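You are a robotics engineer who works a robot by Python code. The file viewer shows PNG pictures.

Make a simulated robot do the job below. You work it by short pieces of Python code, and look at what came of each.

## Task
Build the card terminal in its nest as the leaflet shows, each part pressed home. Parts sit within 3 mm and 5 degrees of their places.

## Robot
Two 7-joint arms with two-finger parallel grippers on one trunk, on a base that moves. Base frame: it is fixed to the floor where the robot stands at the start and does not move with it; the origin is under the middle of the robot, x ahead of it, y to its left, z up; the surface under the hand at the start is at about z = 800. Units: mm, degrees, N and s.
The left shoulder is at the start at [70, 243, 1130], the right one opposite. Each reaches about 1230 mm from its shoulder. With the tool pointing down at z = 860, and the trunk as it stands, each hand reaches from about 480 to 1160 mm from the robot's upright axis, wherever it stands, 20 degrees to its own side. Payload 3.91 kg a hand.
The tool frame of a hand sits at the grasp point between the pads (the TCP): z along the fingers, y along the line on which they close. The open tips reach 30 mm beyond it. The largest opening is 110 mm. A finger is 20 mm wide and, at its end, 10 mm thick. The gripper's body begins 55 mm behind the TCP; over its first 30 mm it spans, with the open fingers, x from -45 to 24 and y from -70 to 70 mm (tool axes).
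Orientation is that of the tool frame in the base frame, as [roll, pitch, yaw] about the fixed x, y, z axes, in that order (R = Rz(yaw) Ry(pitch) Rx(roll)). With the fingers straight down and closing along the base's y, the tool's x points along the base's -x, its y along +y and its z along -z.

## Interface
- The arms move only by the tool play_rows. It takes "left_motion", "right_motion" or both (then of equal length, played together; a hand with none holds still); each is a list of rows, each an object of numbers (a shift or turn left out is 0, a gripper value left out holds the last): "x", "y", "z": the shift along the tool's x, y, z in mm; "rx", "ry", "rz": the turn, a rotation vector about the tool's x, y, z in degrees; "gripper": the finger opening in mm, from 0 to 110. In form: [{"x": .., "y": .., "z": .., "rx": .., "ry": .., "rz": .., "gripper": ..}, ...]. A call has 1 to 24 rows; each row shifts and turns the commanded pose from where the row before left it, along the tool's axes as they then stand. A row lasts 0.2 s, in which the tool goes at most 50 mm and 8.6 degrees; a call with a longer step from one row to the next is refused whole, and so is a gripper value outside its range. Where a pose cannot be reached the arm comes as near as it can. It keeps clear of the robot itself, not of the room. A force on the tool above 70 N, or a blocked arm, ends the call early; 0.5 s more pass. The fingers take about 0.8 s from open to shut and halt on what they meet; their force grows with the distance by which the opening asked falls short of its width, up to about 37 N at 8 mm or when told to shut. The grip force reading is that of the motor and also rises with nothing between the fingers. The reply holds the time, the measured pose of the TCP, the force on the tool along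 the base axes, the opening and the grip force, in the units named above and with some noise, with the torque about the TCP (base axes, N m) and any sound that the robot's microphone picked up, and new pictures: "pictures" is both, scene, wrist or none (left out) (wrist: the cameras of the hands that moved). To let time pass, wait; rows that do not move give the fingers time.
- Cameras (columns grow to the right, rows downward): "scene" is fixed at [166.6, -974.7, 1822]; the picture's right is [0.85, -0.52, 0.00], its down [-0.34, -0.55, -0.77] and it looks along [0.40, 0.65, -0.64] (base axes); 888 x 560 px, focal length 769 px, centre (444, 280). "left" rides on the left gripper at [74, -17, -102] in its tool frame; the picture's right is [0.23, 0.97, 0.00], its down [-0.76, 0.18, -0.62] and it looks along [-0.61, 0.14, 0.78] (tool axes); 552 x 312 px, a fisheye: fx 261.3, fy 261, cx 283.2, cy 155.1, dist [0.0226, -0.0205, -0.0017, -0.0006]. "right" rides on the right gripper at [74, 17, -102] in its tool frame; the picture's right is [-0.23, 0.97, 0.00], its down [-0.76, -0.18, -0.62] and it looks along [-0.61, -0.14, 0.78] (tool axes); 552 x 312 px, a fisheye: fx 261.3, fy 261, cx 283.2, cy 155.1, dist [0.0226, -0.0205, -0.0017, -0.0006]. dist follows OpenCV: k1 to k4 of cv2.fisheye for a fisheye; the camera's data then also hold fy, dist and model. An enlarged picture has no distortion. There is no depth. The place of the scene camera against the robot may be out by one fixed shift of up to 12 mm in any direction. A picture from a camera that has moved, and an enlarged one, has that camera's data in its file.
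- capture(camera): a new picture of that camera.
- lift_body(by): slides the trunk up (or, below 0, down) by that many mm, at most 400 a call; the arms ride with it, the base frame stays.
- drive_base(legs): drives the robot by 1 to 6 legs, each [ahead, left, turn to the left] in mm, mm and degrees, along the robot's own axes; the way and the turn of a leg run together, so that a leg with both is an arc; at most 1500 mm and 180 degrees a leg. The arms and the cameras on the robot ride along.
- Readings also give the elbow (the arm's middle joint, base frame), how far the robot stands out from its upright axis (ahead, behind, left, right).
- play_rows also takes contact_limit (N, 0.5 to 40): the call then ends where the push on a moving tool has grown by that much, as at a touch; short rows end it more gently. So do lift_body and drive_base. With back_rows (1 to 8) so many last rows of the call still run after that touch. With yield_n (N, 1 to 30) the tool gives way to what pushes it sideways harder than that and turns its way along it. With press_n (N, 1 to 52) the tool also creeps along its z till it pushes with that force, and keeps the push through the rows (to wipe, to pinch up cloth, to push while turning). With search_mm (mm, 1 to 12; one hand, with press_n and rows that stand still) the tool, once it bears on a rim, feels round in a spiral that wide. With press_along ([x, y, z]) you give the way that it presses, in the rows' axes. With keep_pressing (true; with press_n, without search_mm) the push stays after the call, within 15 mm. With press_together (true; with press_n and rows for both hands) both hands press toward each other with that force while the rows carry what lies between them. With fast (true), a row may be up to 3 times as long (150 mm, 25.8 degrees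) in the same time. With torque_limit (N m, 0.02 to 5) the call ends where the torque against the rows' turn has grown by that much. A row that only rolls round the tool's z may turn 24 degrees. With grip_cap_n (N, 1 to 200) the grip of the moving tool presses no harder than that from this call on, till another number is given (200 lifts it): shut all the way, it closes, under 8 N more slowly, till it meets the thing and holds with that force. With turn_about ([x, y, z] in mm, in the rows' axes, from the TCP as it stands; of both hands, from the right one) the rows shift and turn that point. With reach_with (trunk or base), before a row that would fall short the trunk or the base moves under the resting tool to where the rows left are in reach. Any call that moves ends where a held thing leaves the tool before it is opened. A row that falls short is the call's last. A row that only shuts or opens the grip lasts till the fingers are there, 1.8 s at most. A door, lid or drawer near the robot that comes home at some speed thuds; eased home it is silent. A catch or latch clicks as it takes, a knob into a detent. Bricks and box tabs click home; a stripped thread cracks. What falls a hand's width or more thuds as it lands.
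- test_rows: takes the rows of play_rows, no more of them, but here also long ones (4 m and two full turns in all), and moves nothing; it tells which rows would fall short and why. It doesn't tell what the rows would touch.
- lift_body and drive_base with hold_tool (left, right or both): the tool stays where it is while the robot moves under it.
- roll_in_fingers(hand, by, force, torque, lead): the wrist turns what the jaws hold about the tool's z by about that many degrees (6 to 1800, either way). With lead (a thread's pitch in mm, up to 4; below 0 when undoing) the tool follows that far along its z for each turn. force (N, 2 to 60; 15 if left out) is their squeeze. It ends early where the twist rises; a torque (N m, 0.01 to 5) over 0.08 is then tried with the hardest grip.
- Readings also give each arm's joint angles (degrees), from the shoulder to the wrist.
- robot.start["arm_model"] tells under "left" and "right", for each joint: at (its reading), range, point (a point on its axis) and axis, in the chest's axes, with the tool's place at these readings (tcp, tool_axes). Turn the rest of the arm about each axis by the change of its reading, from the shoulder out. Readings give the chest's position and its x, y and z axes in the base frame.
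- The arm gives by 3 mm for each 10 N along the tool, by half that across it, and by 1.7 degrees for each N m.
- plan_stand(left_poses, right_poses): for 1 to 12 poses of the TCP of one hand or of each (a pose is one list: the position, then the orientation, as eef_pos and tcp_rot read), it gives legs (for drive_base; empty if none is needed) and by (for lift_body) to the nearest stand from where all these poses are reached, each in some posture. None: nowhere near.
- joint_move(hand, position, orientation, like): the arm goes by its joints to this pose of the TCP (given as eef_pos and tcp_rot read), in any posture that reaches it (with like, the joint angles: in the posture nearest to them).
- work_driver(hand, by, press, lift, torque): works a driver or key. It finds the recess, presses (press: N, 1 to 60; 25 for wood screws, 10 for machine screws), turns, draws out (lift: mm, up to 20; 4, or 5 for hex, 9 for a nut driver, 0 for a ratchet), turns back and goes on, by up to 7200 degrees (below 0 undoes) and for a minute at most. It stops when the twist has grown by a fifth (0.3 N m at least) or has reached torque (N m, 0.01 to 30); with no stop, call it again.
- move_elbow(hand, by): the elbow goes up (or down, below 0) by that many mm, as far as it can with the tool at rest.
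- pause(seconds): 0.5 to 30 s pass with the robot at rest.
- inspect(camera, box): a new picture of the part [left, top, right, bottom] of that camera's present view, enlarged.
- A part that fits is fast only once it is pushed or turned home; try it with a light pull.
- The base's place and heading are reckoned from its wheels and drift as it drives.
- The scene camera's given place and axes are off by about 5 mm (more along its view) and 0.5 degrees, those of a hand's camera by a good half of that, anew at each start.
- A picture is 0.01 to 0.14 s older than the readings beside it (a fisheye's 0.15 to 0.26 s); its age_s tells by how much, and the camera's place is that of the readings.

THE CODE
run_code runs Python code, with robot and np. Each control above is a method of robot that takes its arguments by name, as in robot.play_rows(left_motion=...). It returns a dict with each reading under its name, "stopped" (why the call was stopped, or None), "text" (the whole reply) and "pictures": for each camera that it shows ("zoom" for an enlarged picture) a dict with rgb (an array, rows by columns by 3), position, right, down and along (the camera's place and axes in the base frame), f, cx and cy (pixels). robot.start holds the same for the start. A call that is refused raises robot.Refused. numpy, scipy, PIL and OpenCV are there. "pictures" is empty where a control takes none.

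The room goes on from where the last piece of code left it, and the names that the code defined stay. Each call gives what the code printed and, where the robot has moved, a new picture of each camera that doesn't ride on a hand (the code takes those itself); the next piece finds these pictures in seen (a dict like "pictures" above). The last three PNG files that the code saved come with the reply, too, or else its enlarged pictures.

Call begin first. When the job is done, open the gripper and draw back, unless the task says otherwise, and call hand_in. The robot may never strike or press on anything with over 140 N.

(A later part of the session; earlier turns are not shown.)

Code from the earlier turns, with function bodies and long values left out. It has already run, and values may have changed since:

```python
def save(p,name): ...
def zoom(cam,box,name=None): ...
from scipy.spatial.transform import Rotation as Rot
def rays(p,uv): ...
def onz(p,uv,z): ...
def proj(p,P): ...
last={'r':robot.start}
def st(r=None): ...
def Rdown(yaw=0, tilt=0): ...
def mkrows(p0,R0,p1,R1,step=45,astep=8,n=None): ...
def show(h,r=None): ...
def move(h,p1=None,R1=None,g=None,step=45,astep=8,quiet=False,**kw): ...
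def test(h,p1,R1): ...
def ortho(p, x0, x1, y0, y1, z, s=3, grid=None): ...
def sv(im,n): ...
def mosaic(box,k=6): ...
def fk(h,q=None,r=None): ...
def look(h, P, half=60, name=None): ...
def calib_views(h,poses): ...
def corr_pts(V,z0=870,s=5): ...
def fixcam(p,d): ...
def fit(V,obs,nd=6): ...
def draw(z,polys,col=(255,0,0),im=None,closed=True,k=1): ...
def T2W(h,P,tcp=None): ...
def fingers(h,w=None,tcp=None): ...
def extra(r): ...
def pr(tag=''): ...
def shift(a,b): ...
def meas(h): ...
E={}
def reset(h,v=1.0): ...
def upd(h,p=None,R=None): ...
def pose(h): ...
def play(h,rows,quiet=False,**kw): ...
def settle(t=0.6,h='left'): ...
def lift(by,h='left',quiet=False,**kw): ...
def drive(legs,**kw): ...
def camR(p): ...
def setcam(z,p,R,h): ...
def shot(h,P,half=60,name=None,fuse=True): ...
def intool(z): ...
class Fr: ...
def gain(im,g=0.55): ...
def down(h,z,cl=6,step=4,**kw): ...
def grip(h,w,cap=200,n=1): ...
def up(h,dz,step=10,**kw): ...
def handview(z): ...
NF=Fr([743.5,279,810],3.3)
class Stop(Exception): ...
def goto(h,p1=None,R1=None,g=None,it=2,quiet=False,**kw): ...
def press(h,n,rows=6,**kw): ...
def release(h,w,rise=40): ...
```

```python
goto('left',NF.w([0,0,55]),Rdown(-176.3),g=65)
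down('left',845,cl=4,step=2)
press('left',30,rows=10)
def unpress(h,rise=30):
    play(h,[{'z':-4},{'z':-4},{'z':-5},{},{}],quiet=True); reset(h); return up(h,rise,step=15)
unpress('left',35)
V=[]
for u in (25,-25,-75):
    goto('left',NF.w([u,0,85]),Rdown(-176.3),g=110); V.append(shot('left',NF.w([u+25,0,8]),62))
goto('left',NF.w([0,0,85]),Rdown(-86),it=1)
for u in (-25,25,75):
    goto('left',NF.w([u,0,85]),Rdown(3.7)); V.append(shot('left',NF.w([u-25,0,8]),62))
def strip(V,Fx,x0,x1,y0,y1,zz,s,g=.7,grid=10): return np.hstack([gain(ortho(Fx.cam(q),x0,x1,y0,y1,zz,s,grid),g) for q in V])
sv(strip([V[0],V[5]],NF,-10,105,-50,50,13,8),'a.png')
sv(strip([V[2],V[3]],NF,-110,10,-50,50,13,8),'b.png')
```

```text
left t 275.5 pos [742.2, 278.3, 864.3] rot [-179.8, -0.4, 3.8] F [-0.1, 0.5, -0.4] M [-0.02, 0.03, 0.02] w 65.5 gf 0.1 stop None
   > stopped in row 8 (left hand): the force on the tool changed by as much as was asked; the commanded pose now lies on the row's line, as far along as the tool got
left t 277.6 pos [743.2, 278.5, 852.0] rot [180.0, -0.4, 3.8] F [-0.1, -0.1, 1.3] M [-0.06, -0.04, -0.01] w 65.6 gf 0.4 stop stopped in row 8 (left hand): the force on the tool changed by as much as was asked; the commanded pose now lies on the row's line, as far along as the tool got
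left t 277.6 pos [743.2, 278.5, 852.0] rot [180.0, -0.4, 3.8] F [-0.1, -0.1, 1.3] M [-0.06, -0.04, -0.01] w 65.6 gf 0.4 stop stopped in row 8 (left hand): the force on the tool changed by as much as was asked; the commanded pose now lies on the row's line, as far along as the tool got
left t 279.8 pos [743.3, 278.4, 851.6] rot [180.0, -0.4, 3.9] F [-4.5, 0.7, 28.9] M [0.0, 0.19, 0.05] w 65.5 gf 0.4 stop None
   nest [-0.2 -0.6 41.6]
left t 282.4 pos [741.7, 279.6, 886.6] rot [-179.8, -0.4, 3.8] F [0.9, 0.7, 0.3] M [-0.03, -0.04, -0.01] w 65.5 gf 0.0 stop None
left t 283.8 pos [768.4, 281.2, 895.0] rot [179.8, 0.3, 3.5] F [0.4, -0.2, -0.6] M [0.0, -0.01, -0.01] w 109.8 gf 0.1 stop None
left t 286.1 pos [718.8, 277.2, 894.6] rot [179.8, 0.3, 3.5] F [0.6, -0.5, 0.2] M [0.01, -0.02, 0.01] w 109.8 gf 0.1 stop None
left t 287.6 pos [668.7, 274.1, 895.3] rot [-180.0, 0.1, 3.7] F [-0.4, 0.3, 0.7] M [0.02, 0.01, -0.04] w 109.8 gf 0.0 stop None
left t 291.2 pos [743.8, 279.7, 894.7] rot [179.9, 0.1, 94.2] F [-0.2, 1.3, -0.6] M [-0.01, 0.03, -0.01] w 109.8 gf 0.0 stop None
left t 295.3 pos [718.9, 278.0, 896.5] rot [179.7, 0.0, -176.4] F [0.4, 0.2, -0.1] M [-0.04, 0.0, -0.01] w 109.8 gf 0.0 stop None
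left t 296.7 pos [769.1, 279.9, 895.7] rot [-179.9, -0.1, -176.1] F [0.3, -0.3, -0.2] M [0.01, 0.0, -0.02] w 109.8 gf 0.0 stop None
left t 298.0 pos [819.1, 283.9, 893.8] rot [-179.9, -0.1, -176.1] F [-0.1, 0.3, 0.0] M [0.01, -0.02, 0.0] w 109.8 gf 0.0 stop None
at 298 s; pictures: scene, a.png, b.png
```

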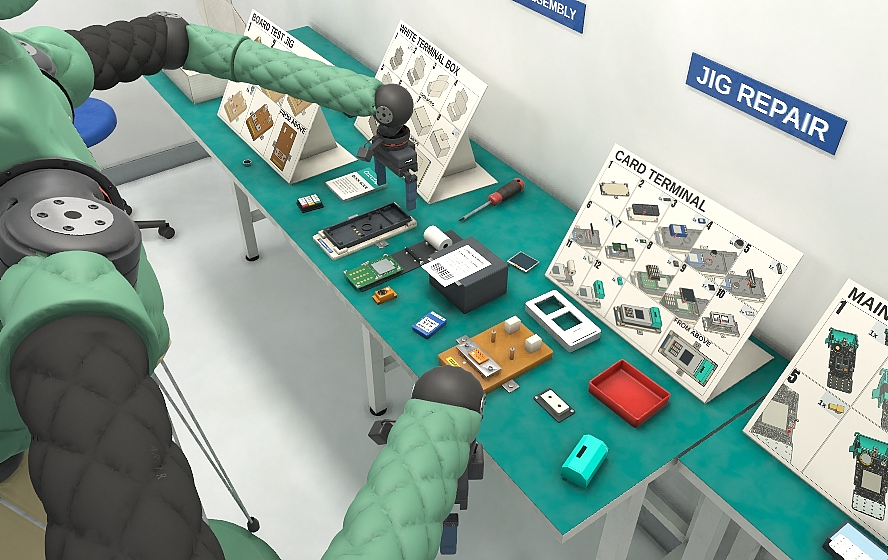

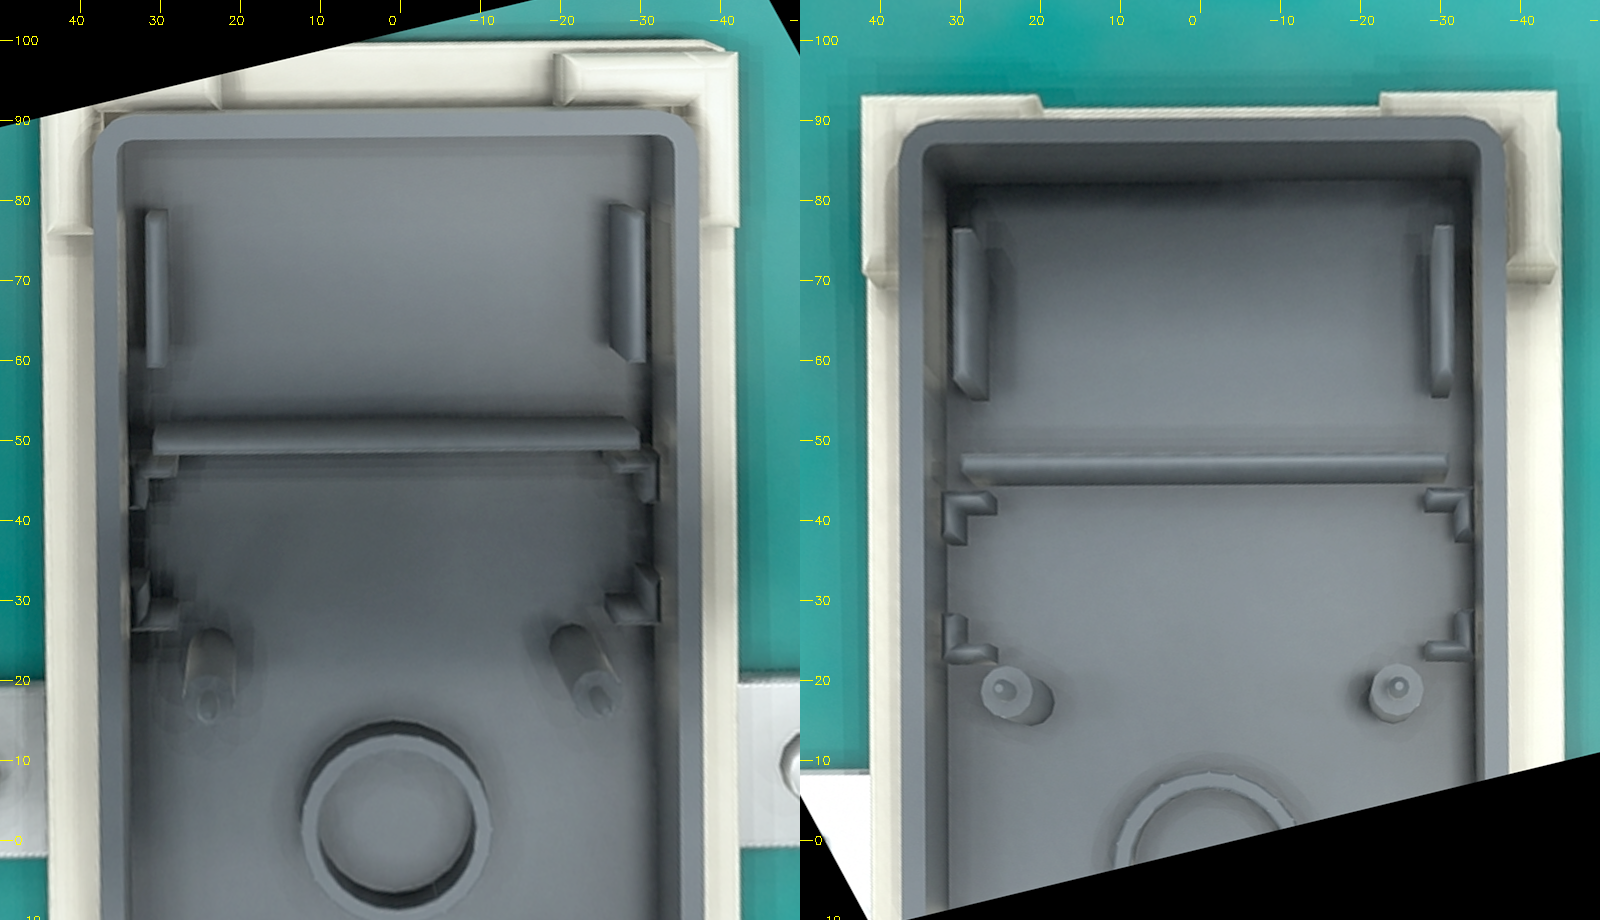

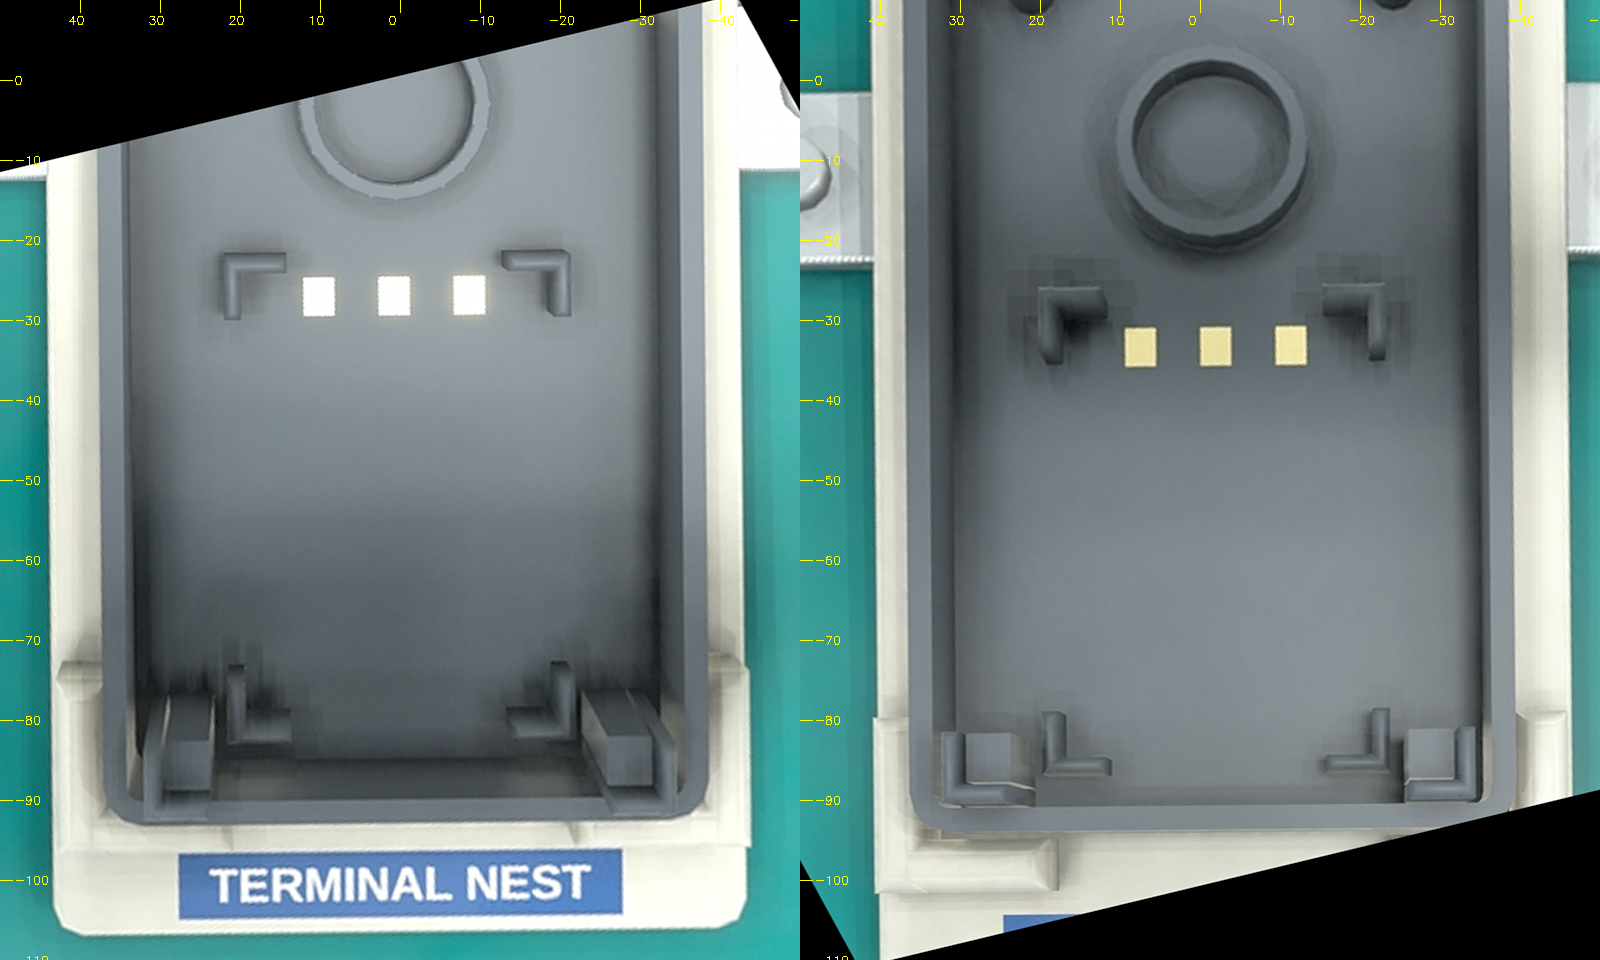

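```python
NF=Fr(NF.w([-1.2,-0.5,-2]),3.7); print(NF.o)
goto('left',[720,100,940],Rdown(0),it=1)
goto('left',[710,-50,900],Rdown(0))
B=[shot('left',[705,-50,810],60,'b.png')]
sv(ortho(B[0],650,760,-110,10,811,6,10),'a.png')
```

```text
[742.3 278.4 808. ]
left t 300.0 pos [721.7, 100.7, 940.8] rot [-179.8, 0.1, -179.9] F [0.1, -0.6, 0.5] M [-0.02, -0.05, -0.04] w 109.8 gf 0.1 stop None
left t 303.9 pos [710.4, -50.0, 900.7] rot [-179.8, 0.1, -179.9] F [0.9, -0.5, 0.6] M [0.02, 0.0, -0.03] w 109.8 gf 0.1 stop None
at 304 s; pictures: scene, b.png, a.png
```

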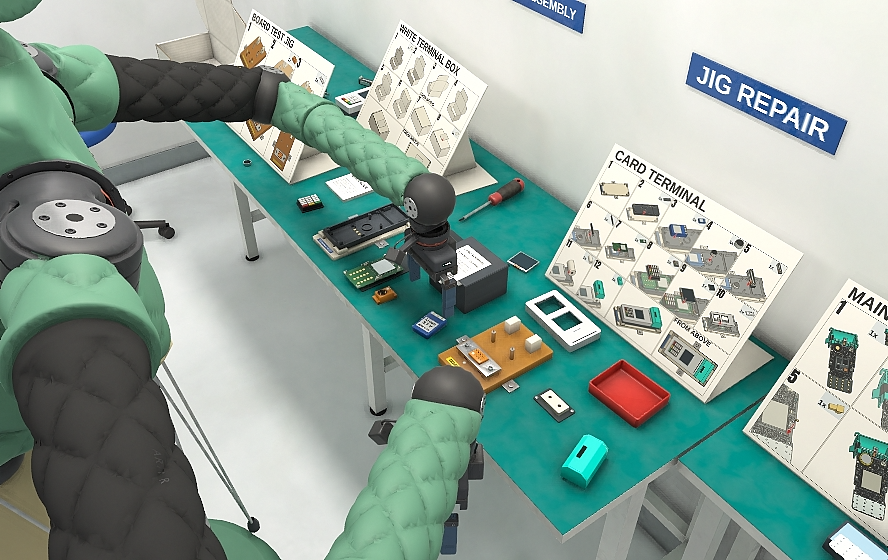

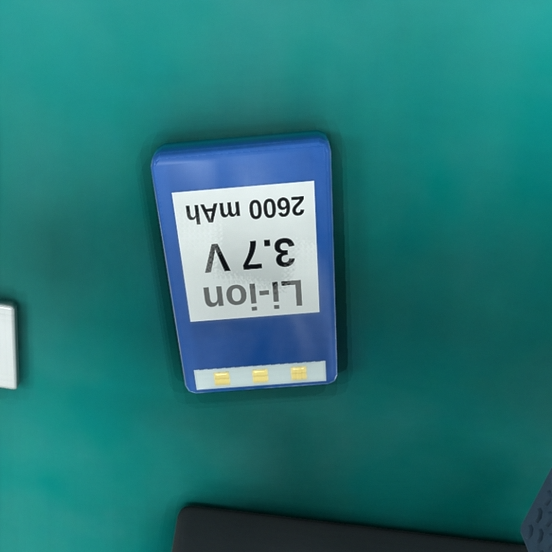

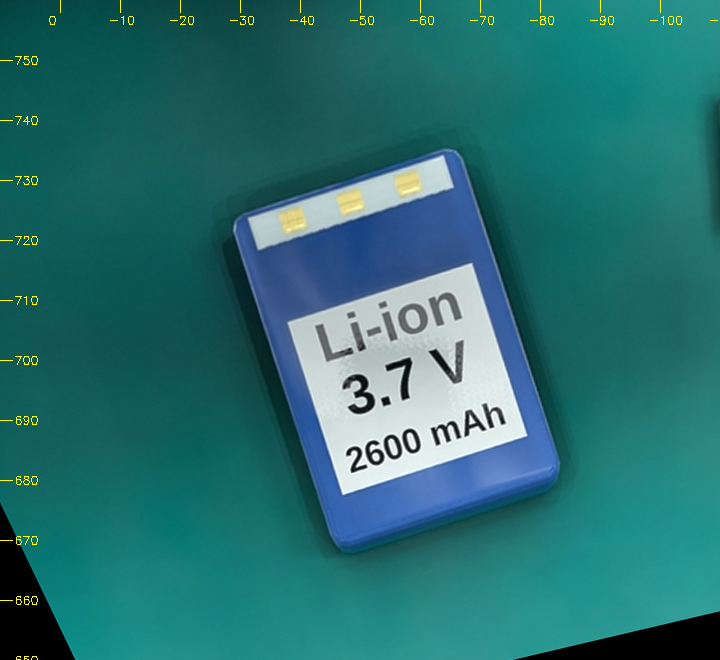

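```python
F=Fr([702,-56,800],17.5)
goto('left',F.w([0,0,62]),Rdown(17.5),g=58)
B.append(shot('left',F.w([0,0,10]),45))
sv(strip(B,F,-45,45,-40,40,11,8,1),'a.png')
```

```text
left t 305.5 pos [700.9, -55.8, 862.8] rot [179.8, -0.1, -162.6] F [0.5, -0.2, -1.0] M [0.0, 0.01, -0.02] w 57.6 gf 0.1 stop None
at 306 s; pictures: scene, a.png
```

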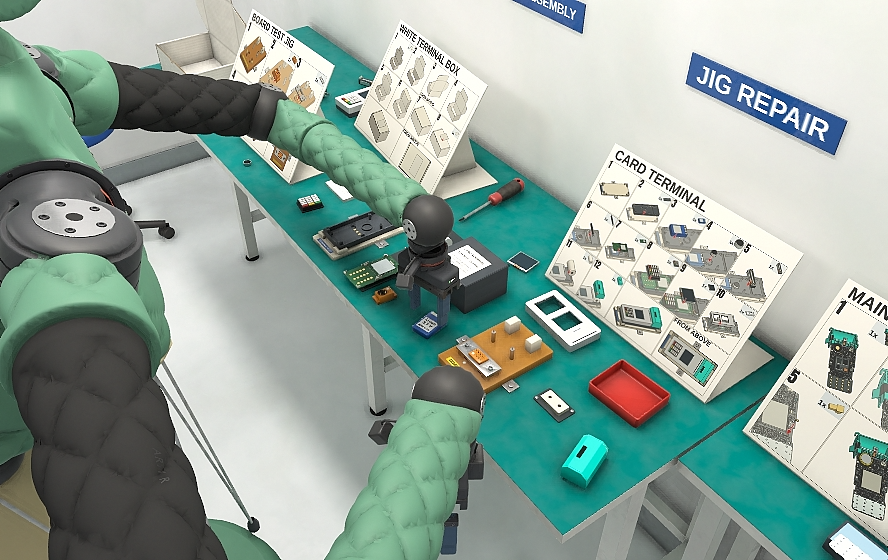

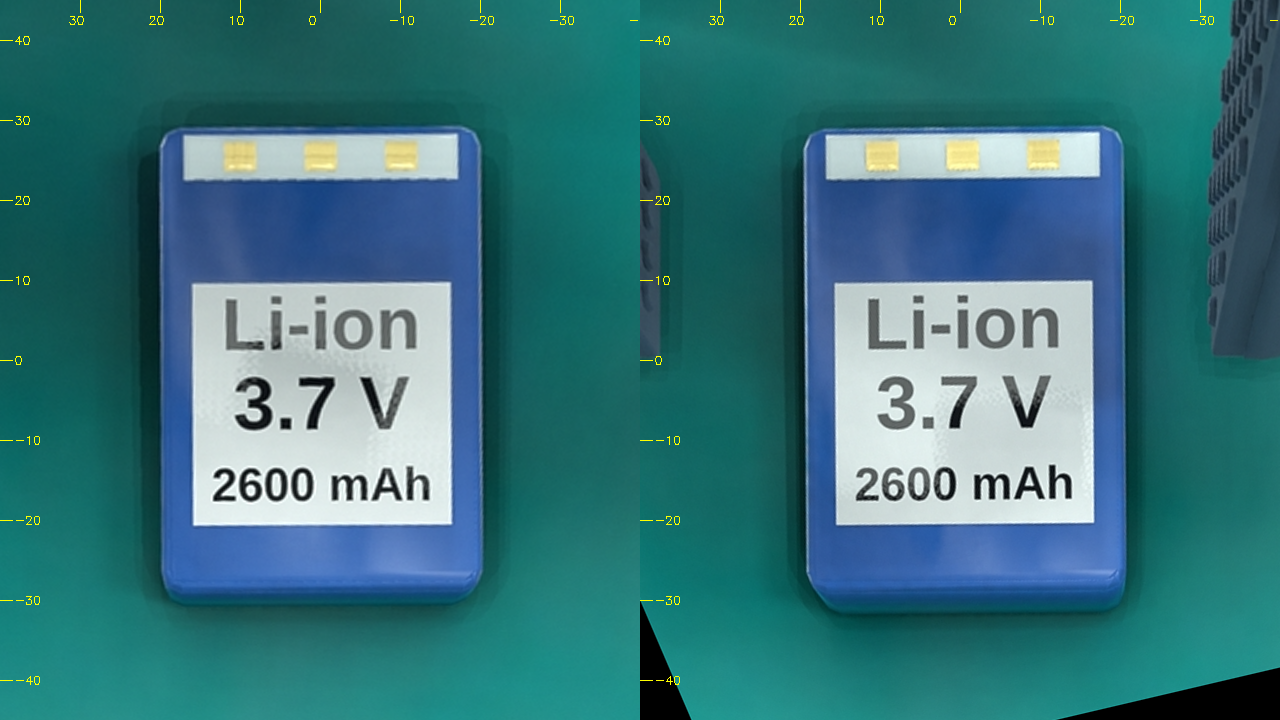

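```python
goto('left',F.w([0.3,-0.4,50]),Rdown(17.6),it=1)
down('left',832.5)
grip('left',0)
up('left',25,step=6)
z=shot('left',T2W('left',[0,0,22]),42)
sv(ortho(handview(z),-45,45,-40,40,8.5,8,10),'a.png')
```

```text
left t 306.7 pos [702.5, -56.5, 850.0] rot [-179.9, 0.2, -162.2] F [0.4, 0.2, -0.2] M [-0.02, 0.03, -0.03] w 57.6 gf 0.1 stop None
left t 308.5 pos [701.8, -56.0, 832.8] rot [-179.9, 0.2, -162.2] F [-0.5, 0.3, 0.0] M [-0.03, 0.03, 0.01] w 57.6 gf 0.0 stop None
left t 310.3 pos [701.9, -56.0, 833.0] rot [179.9, 0.0, -162.2] F [-0.6, 0.0, -0.5] M [0.0, 0.05, 0.02] w 39.0 gf 36.6 stop None
left t 312.1 pos [702.1, -55.8, 858.3] rot [179.9, 0.0, -162.2] F [-0.3, -0.2, -0.8] M [0.03, 0.01, -0.03] w 39.0 gf 36.9 stop None
at 312 s; pictures: scene, a.png
```

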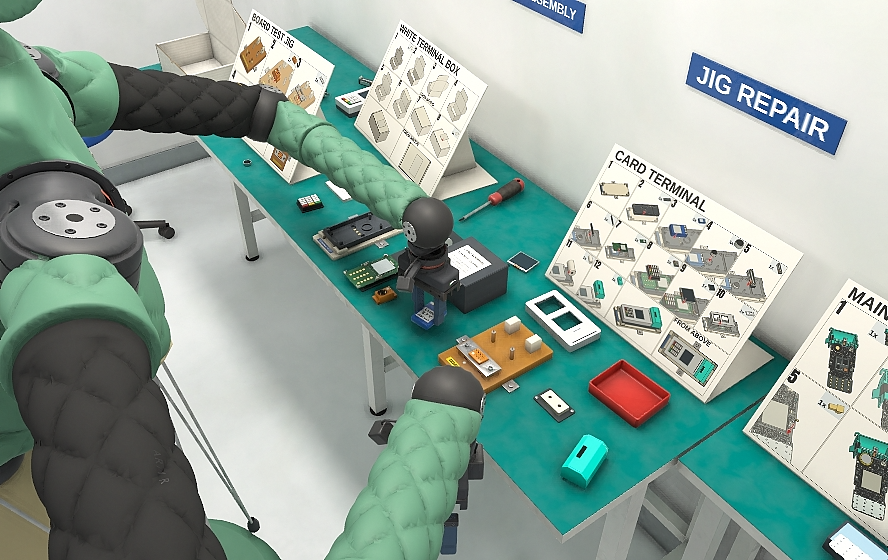

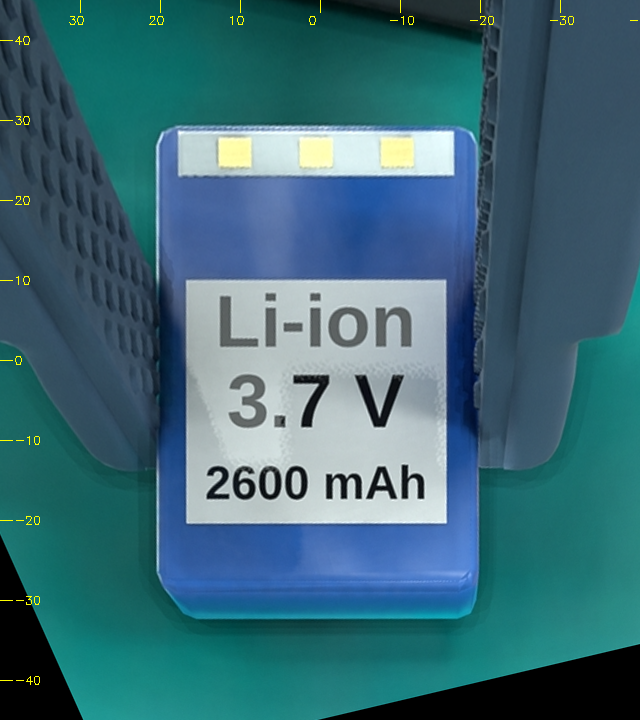

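```python
from scipy.ndimage import map_coordinates, gaussian_filter
from scipy.optimize import minimize
def rect(u0,u1,v0,v1,z): return np.array([[u0,v0,z],[u1,v0,z],[u1,v1,z],[u0,v1,z]],float)
def rsegs(u0,u1,v0,v1,z,m=4):
    return [((u0+m,v0,z),(u1-m,v0,z)),((u0+m,v1,z),(u1-m,v1,z)),((u0,v0+m,z),(u0,v1-m,z)),((u1,v0+m,z),(u1,v1-m,z))]
def circ(u,v,r,z,n=36):
    a=np.arange(n)*2*np.pi/n; return np.c_[u+r*np.cos(a),v+r*np.sin(a),np.full(n,z)]
def csegs(u,v,r,z,n=24):
    c=circ(u,v,r,z,n); return [(c[i],c[(i+1)%n]) for i in range(n)]
def edgefit(cams,segs,rng=2.5,yr=1.0,fitz=False):
    # cams: pictures with poses in the model's frame; returns shift (du,dv,dyaw[,dz]) of the model
    P=[];Nn=[]
    for a,b in segs:
        a=np.array(a,float);b=np.array(b,float);L=np.linalg.norm(b-a);t=(b-a)/L
        for s in np.linspace(0,1,max(2,int(L/1.0))): P.append(a+(b-a)*s);Nn.append([-t[1],t[0],0])
    P=np.array(P);Nn=np.array(Nn)
    G=[np.stack([gaussian_filter(np.log(c['rgb'][...,k].astype(float)+25),0.8) for k in range(3)]) for c in cams]
    def sc(x):
        R=Rot.from_euler('z',x[2],degrees=True); Q=R.apply(P)+[x[0],x[1],x[3] if len(x)>3 else 0]; tot=0
        for c,g in zip(cams,G):
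            a=proj(c,Q+0.3*Nn);b=proj(c,Q-0.3*Nn)
            ok=(a.min(1)>2)&(a[:,0]<g.shape[2]-3)&(a[:,1]<g.shape[1]-3)
            d=np.sqrt(sum((map_coordinates(k,a[ok].T[::-1],order=1,mode='nearest')-map_coordinates(k,b[ok].T[::-1],order=1,mode='nearest'))**2 for k in g))
            tot+=np.tanh(d/0.25).sum()
        return -tot
    best=min(([du,dv,0] for du in np.arange(-rng,rng+.01,.5) for dv in np.arange(-rng,rng+.01,.5)),key=sc)
    if yr>0: best=min(([best[0]+a,best[1]+b,y] for y in np.linspace(-yr,yr,9) for a in(-.5,0,.5) for b in(-.5,0,.5)),key=sc)
    x0=np.array(list(best)+([0] if fitz else []),float)
    s=minimize(sc,x0,method='Nelder-Mead',options=dict(initial_simplex=np.vstack([x0,x0+0.3*np.eye(len(x0))]),xatol=0.02,fatol=0.01))
    return s.x
RIM=rsegs(-92,92,-38,38,14,6)+rsegs(-89,89,-35,35,14,6)
with np.printoptions(precision=2):
    for v in V: print(edgefit([NF.cam(v)],RIM))
goto('left',[685,-56,885],Rdown(10),it=1,step=10)
goto('left',NF.w([-53,0,77]),Rdown(3.7),step=14)
z=shot('left',NF.w([-55,0,15]),62,'b.png')
with np.printoptions(precision=2): print(edgefit([NF.cam(z)],RIM))
sv(np.hstack([gain(ortho(NF.cam(z),-110,0,-50,50,zz,7,10),.7) for zz in (14,8)]),'a.png')
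```

```text
[0.22 0.11 0.11]
[0.44 0.73 0.19]
[-0.3   0.44  0.14]
[-0.4  -0.21  0.12]
[ 0.54  0.58 -0.15]
[ 0.07 -0.02 -0.15]
left t 313.8 pos [686.2, -54.7, 884.4] rot [-179.9, -0.4, -169.9] F [-0.1, -0.2, -0.4] M [-0.03, 0.0, -0.03] w 39.0 gf 36.8 stop None
left t 320.5 pos [690.7, 275.2, 884.2] rot [-179.8, 0.0, -176.4] F [0.2, -0.1, -0.1] M [-0.01, 0.0, -0.01] w 39.0 gf 36.9 stop None
[-0.36  1.05  0.23]
at 321 s; pictures: scene, b.png, a.png
```

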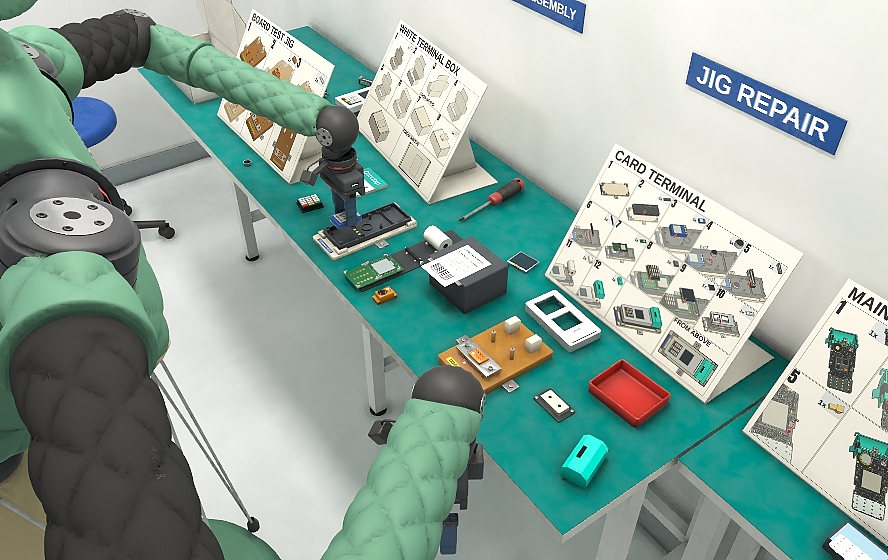

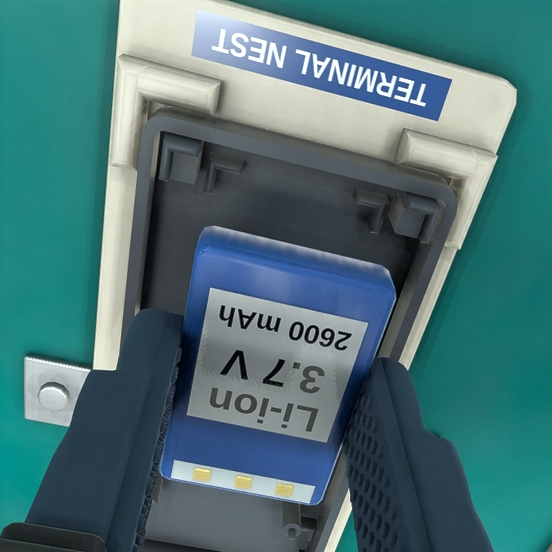

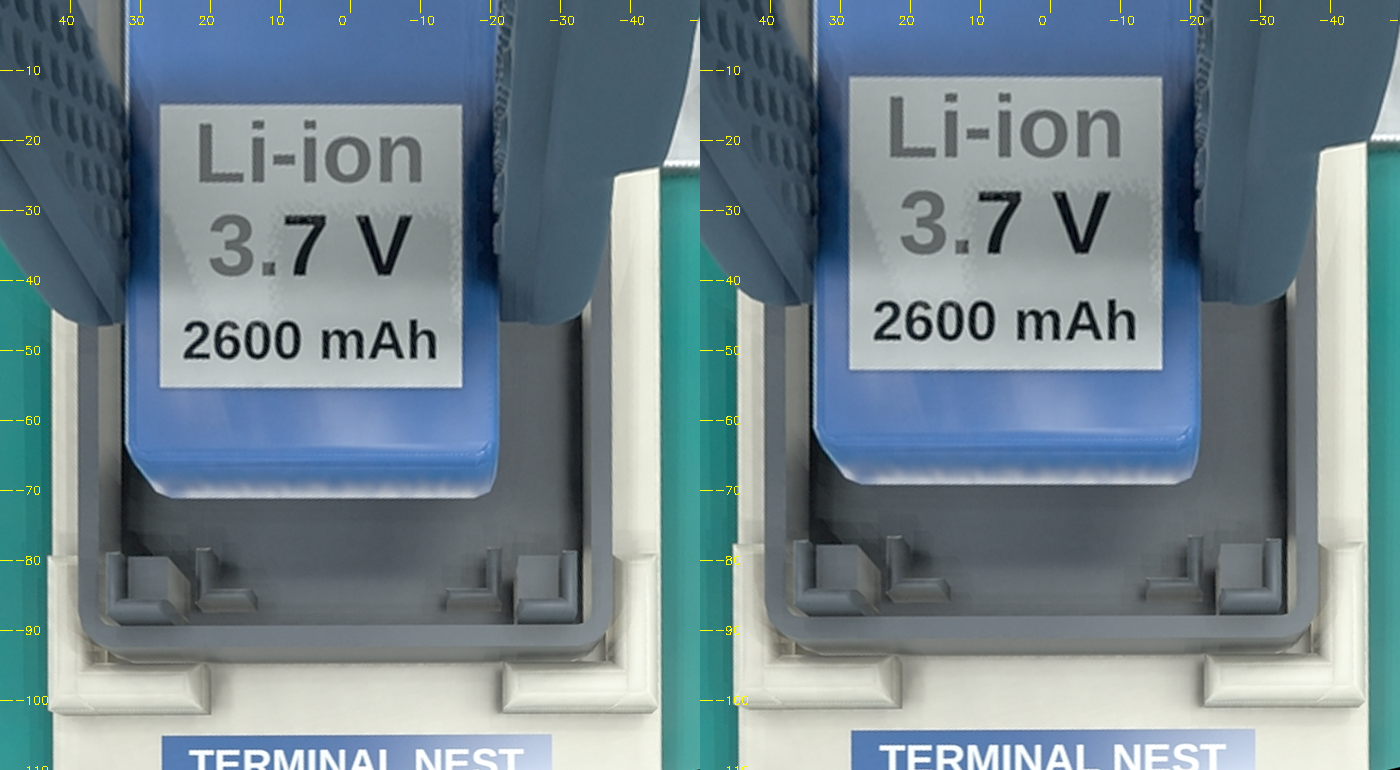

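```python
def reloc(P,half=62,segs=None,name=None,rng=2.5,yr=1.0,h='left',extra_shots=()):
    global NL,ZL
    zs=[shot(h,NF.w(P),half,name)]+[shot(h,NF.w(q),hf) for q,hf in extra_shots]
    x=edgefit([NF.cam(z) for z in zs],RIM if segs is None else segs,rng,yr)
    NL=Fr(NF.w([x[0],x[1],0]),NF.yaw+x[2]); ZL=zs[0]; E[h]['v']=0.02; E[h]['va']=0.001
    with np.printoptions(precision=2): print('reloc',x,'hand in nest',NL.l(pose(h)[0]))
    return zs[0]
def target(u,v,zz,hx=0,hy=0,hyaw=0,flip=0,Fx=None):
    # TCP pose that puts the part's centre (hx,hy,hyaw in the hand view) at (u,v); flip = hand yaw against the nest
    Fx=Fx or NL; yaw=Fx.yaw+flip-hyaw
    p=Fx.w([u,v,zz])-Rot.from_euler('z',yaw,degrees=True).apply([hx,hy,0])
    return p,Rdown(yaw)
NL=NF
goto('left',*target(-53,0.5,52,0.4,0.45),step=8)
z=reloc([-60,0,14],55)
goto('left',*target(-53,0,47,0.4,0.45),step=3,it=1)
r=down('left',840,cl=5,step=2); print(NL.l(meas('left')[0]))
look('scene',NF.w([-50,0,12]),45,'b.png');z=shot('left',NF.w([-60,0,14]),50,'a.png')
```

```text
left t 322.9 pos [689.5, 275.5, 858.7] rot [-179.9, -0.2, -175.9] F [-0.5, -0.4, -1.8] M [0.0, 0.03, 0.01] w 39.0 gf 37.1 stop None
reloc [ 0.06  0.66 -0.13] hand in nest [-53.07  -0.78  51.92]
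left t 324.3 pos [690.4, 276.1, 855.3] rot [179.7, 0.2, -176.4] F [-0.4, 0.4, -0.2] M [-0.01, 0.01, -0.01] w 39.0 gf 37.1 stop None
   > heard: snap
   > stopped in row 8 (left hand): the force on the tool changed by as much as was asked; the commanded pose now lies on the row's line, as far along as the tool got
left t 326.6 pos [689.1, 273.4, 843.9] rot [180.0, 0.1, -176.4] F [0.6, 1.2, 1.1] M [-0.01, 0.0, 0.01] w 39.0 gf 36.8 stop stopped in row 8 (left hand): the force on the tool changed by as much as was asked; the commanded pose now lies on the row's line, as far along as the tool got
left t 326.6 pos [689.1, 273.4, 843.9] rot [180.0, 0.1, -176.4] F [0.6, 1.2, 1.1] M [-0.01, 0.0, 0.01] w 39.0 gf 36.8 stop stopped in row 8 (left hand): the force on the tool changed by as much as was asked; the commanded pose now lies on the row's line, as far along as the tool got
[-53.5  -2.4  35.9]
at 327 s; pictures: scene, b.png, a.png
```

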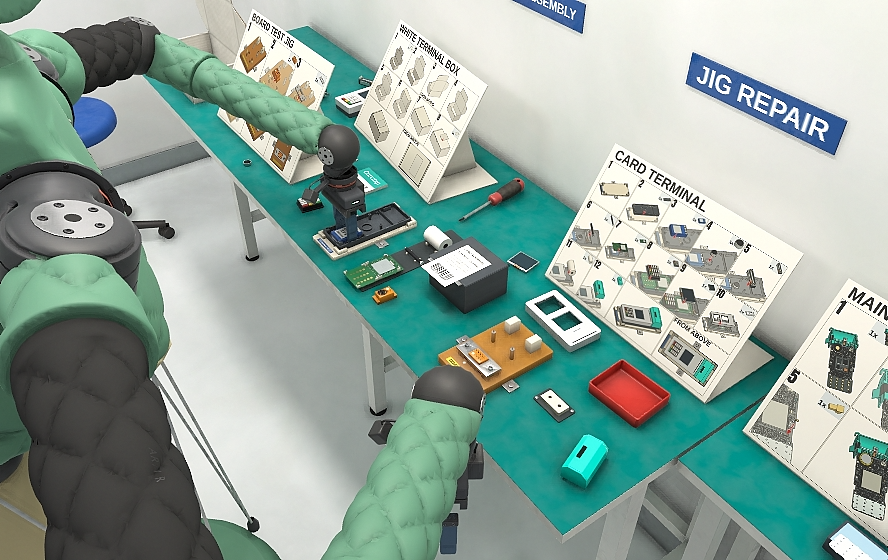

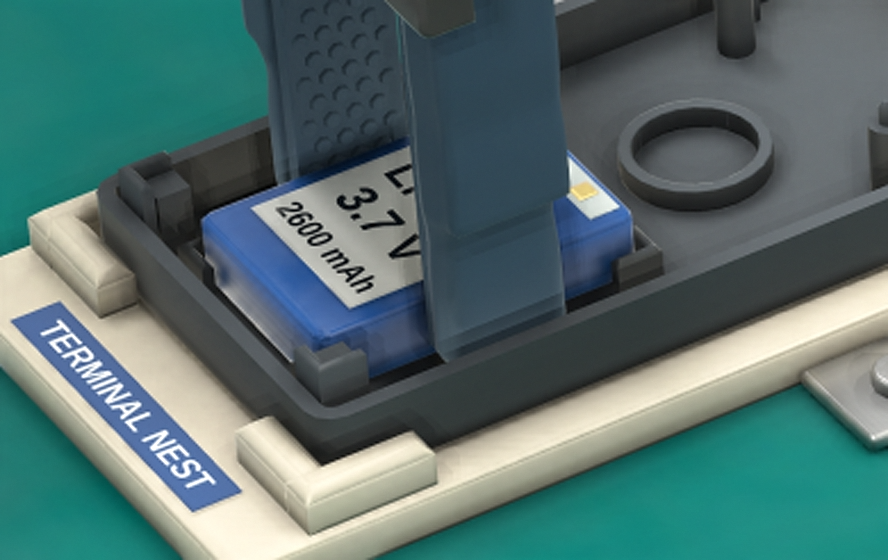

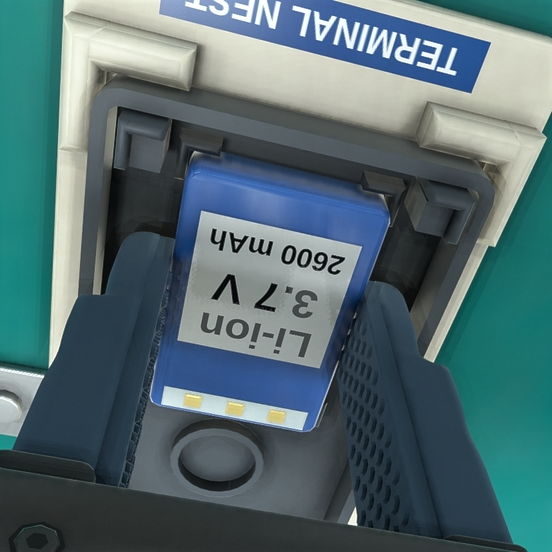

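```python
press('left',15,rows=8)
release('left',45,40)
z=shot('left',NF.w([-50,0,14]),55); sv(gain(ortho(NF.cam(z),-110,20,-50,50,13.5,6,10),.8),'a.png')
```

```text
left t 328.3 pos [689.2, 273.5, 843.6] rot [-179.9, 0.1, -176.5] F [-0.1, 1.0, 15.3] M [-0.17, 0.06, 0.0] w 39.0 gf 36.7 stop None
   nest [-53.3  -1.5  35.6]
  ease [2.0, 0.5, 7.6] [689.2, 273.5, 843.6]
  ease [0.0, 0.2, 2.2] [689.2, 273.4, 843.8]
left t 330.7 pos [689.1, 274.5, 842.0] rot [-180.0, 0.0, -176.5] F [0.7, 0.2, -0.4] M [-0.01, -0.04, -0.02] w 45.0 gf 0.0 stop None
left t 333.2 pos [688.7, 274.2, 882.4] rot [-180.0, 0.0, -176.5] F [0.1, -0.5, 0.7] M [0.01, 0.01, -0.01] w 45.0 gf 0.1 stop None
at 333 s; pictures: scene, a.png
```

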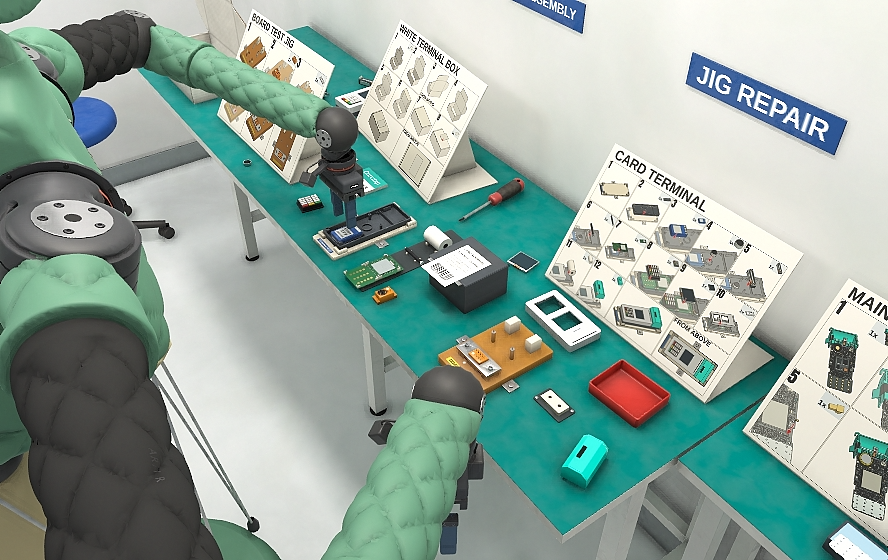

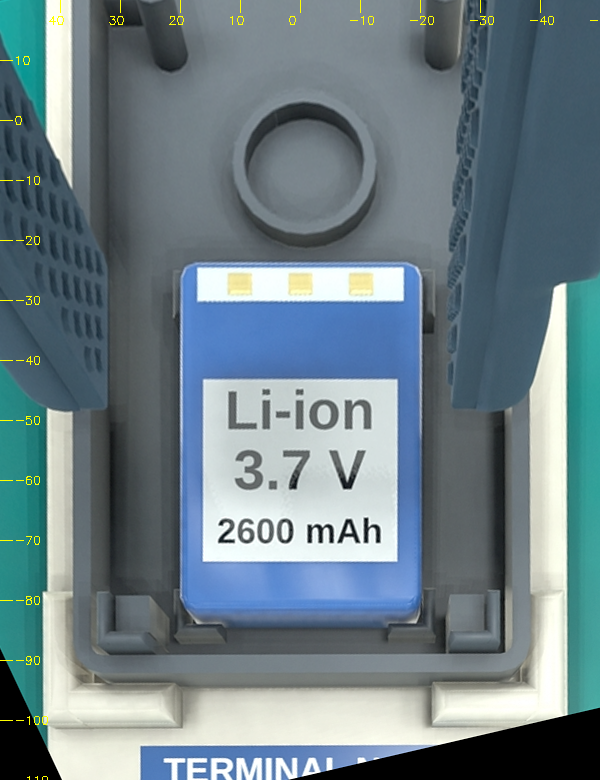

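```python
def aligned(z,segs=None):
    x=edgefit([NF.cam(z)],RIM if segs is None else segs); return Fr(NF.w([x[0],x[1],0]),NF.yaw+x[2]).cam(z)
VA=[aligned(v) for v in V]
with np.printoptions(precision=2):
    for ro,ri in ((12.3,10.3),(12.5,10.5),(12.2,10.2)):
        print(edgefit([VA[i] for i in (0,1,2,3,4)],csegs(-2,0,ro,7.5)+csegs(-2,0,ri,7.5),yr=0,fitz=True))
sv(np.hstack([gain(ortho(VA[i],-25,60,-40,40,7.5,7,10),.6) for i in (0,4,5)]),'b.png')
goto('left',[600,350,930],Rdown(0),g=45,it=1)
goto('left',[600,705,930],Rdown(0),it=1)
goto('left',[615,705,885],Rdown(0)); print(last['r']['left_elbow'],last['r']['left_joint angles'])
K=[shot('left',[618,705,808],45,'c.png')]
sv(ortho(K[0],580,660,665,745,810,8,10),'a.png')
```

```text
[-0.02 -0.01 -0.55 -0.44]
[-0.    0.05  0.37 -0.62]
[-0.03  0.16  4.08 -0.37]
left t 334.8 pos [601.1, 351.7, 932.3] rot [179.8, 0.0, -179.6] F [0.3, -0.6, 0.8] M [0.0, 0.01, 0.0] w 45.0 gf 0.0 stop None
left t 338.0 pos [600.5, 703.5, 929.0] rot [-180.0, -0.1, -179.7] F [-0.1, -0.1, 0.3] M [0.02, -0.03, -0.01] w 45.0 gf 0.1 stop None
left t 341.7 pos [614.2, 706.2, 885.4] rot [-179.9, -0.2, 179.7] F [0.6, -0.8, -0.2] M [-0.04, -0.03, -0.02] w 45.0 gf 0.0 stop None
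[172.2, 784.8, 1301.5] [53.6, 91.8, -80.3, 105.1, 83.7, -64.0, 14.5]
at 342 s; pictures: scene, b.png, c.png, a.png
```

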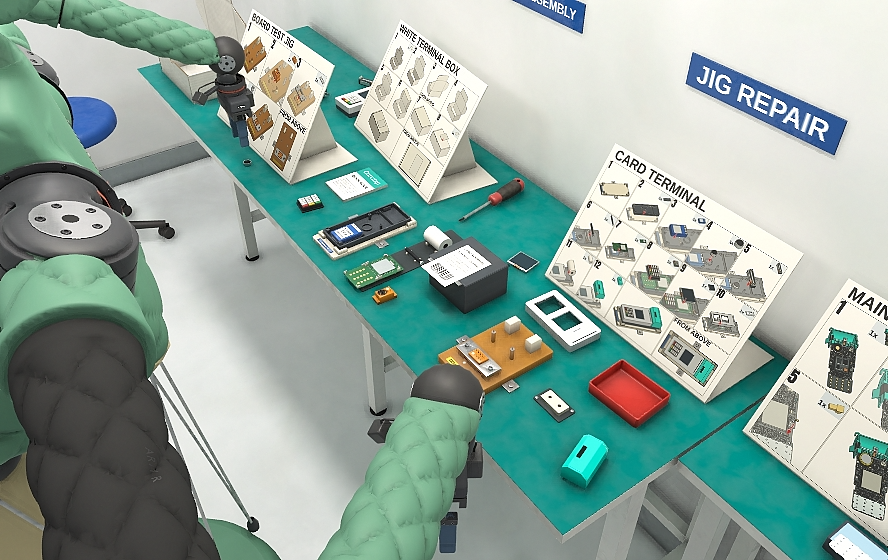

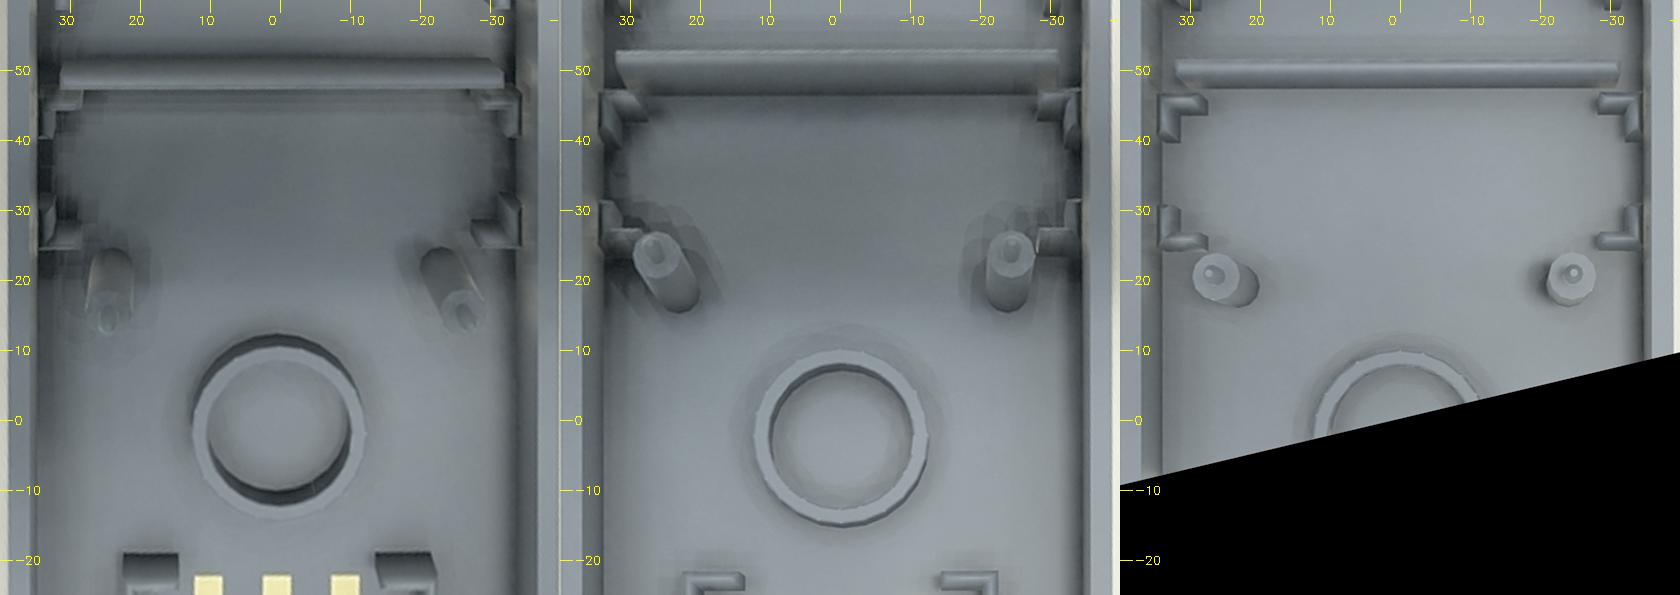

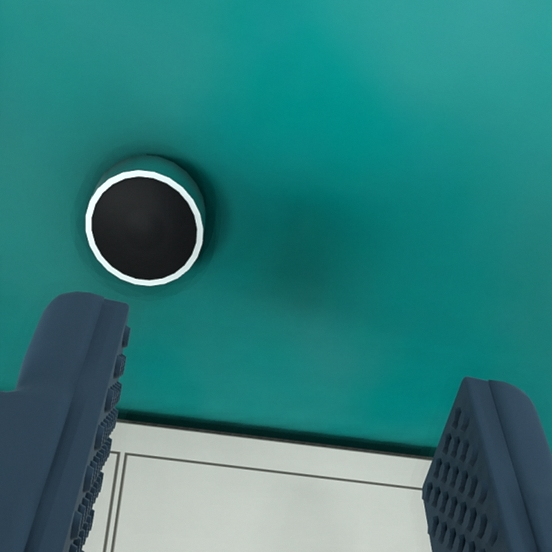

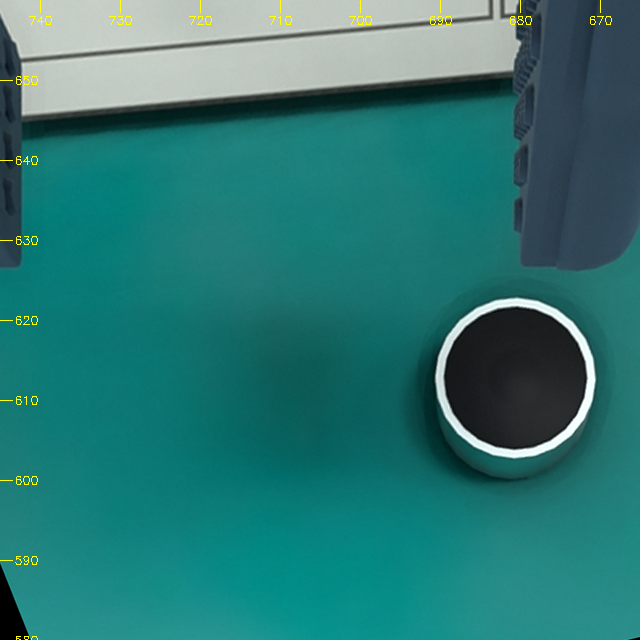

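```python
goto('left',[613,680.5,855],Rdown(0),g=36)
K.append(shot('left',[613,680.5,808],28,'c.png'))
K.append(shot('scene',[613,680.5,808],25,'b.png'))
F=Fr([613,680.5,800],0)
with np.printoptions(precision=2):
    for h_ in (9,10,11,12): print(h_,[edgefit([F.cam(k)],csegs(0,0,10,h_)+csegs(0,0,8.9,h_),yr=0)[:2] for k in K[:2]])
sv(strip(K[:2],F,-25,25,-25,25,10,12,1,5),'a.png')
```

```text
left t 344.5 pos [613.6, 679.3, 856.6] rot [180.0, 0.4, 179.7] F [0.7, 0.8, 0.8] M [-0.04, 0.0, 0.03] w 36.0 gf 0.0 stop None
9 [array([0.14, 0.01]), array([0.42, 0.3 ])]
10 [array([-0.24,  0.04]), array([-0.02,  0.18])]
11 [array([-0.65,  0.13]), array([-0.5,  0.1])]
12 [array([-1.06,  0.2 ]), array([-1., -0.])]
at 344 s; pictures: scene, c.png, b.png, a.png
```

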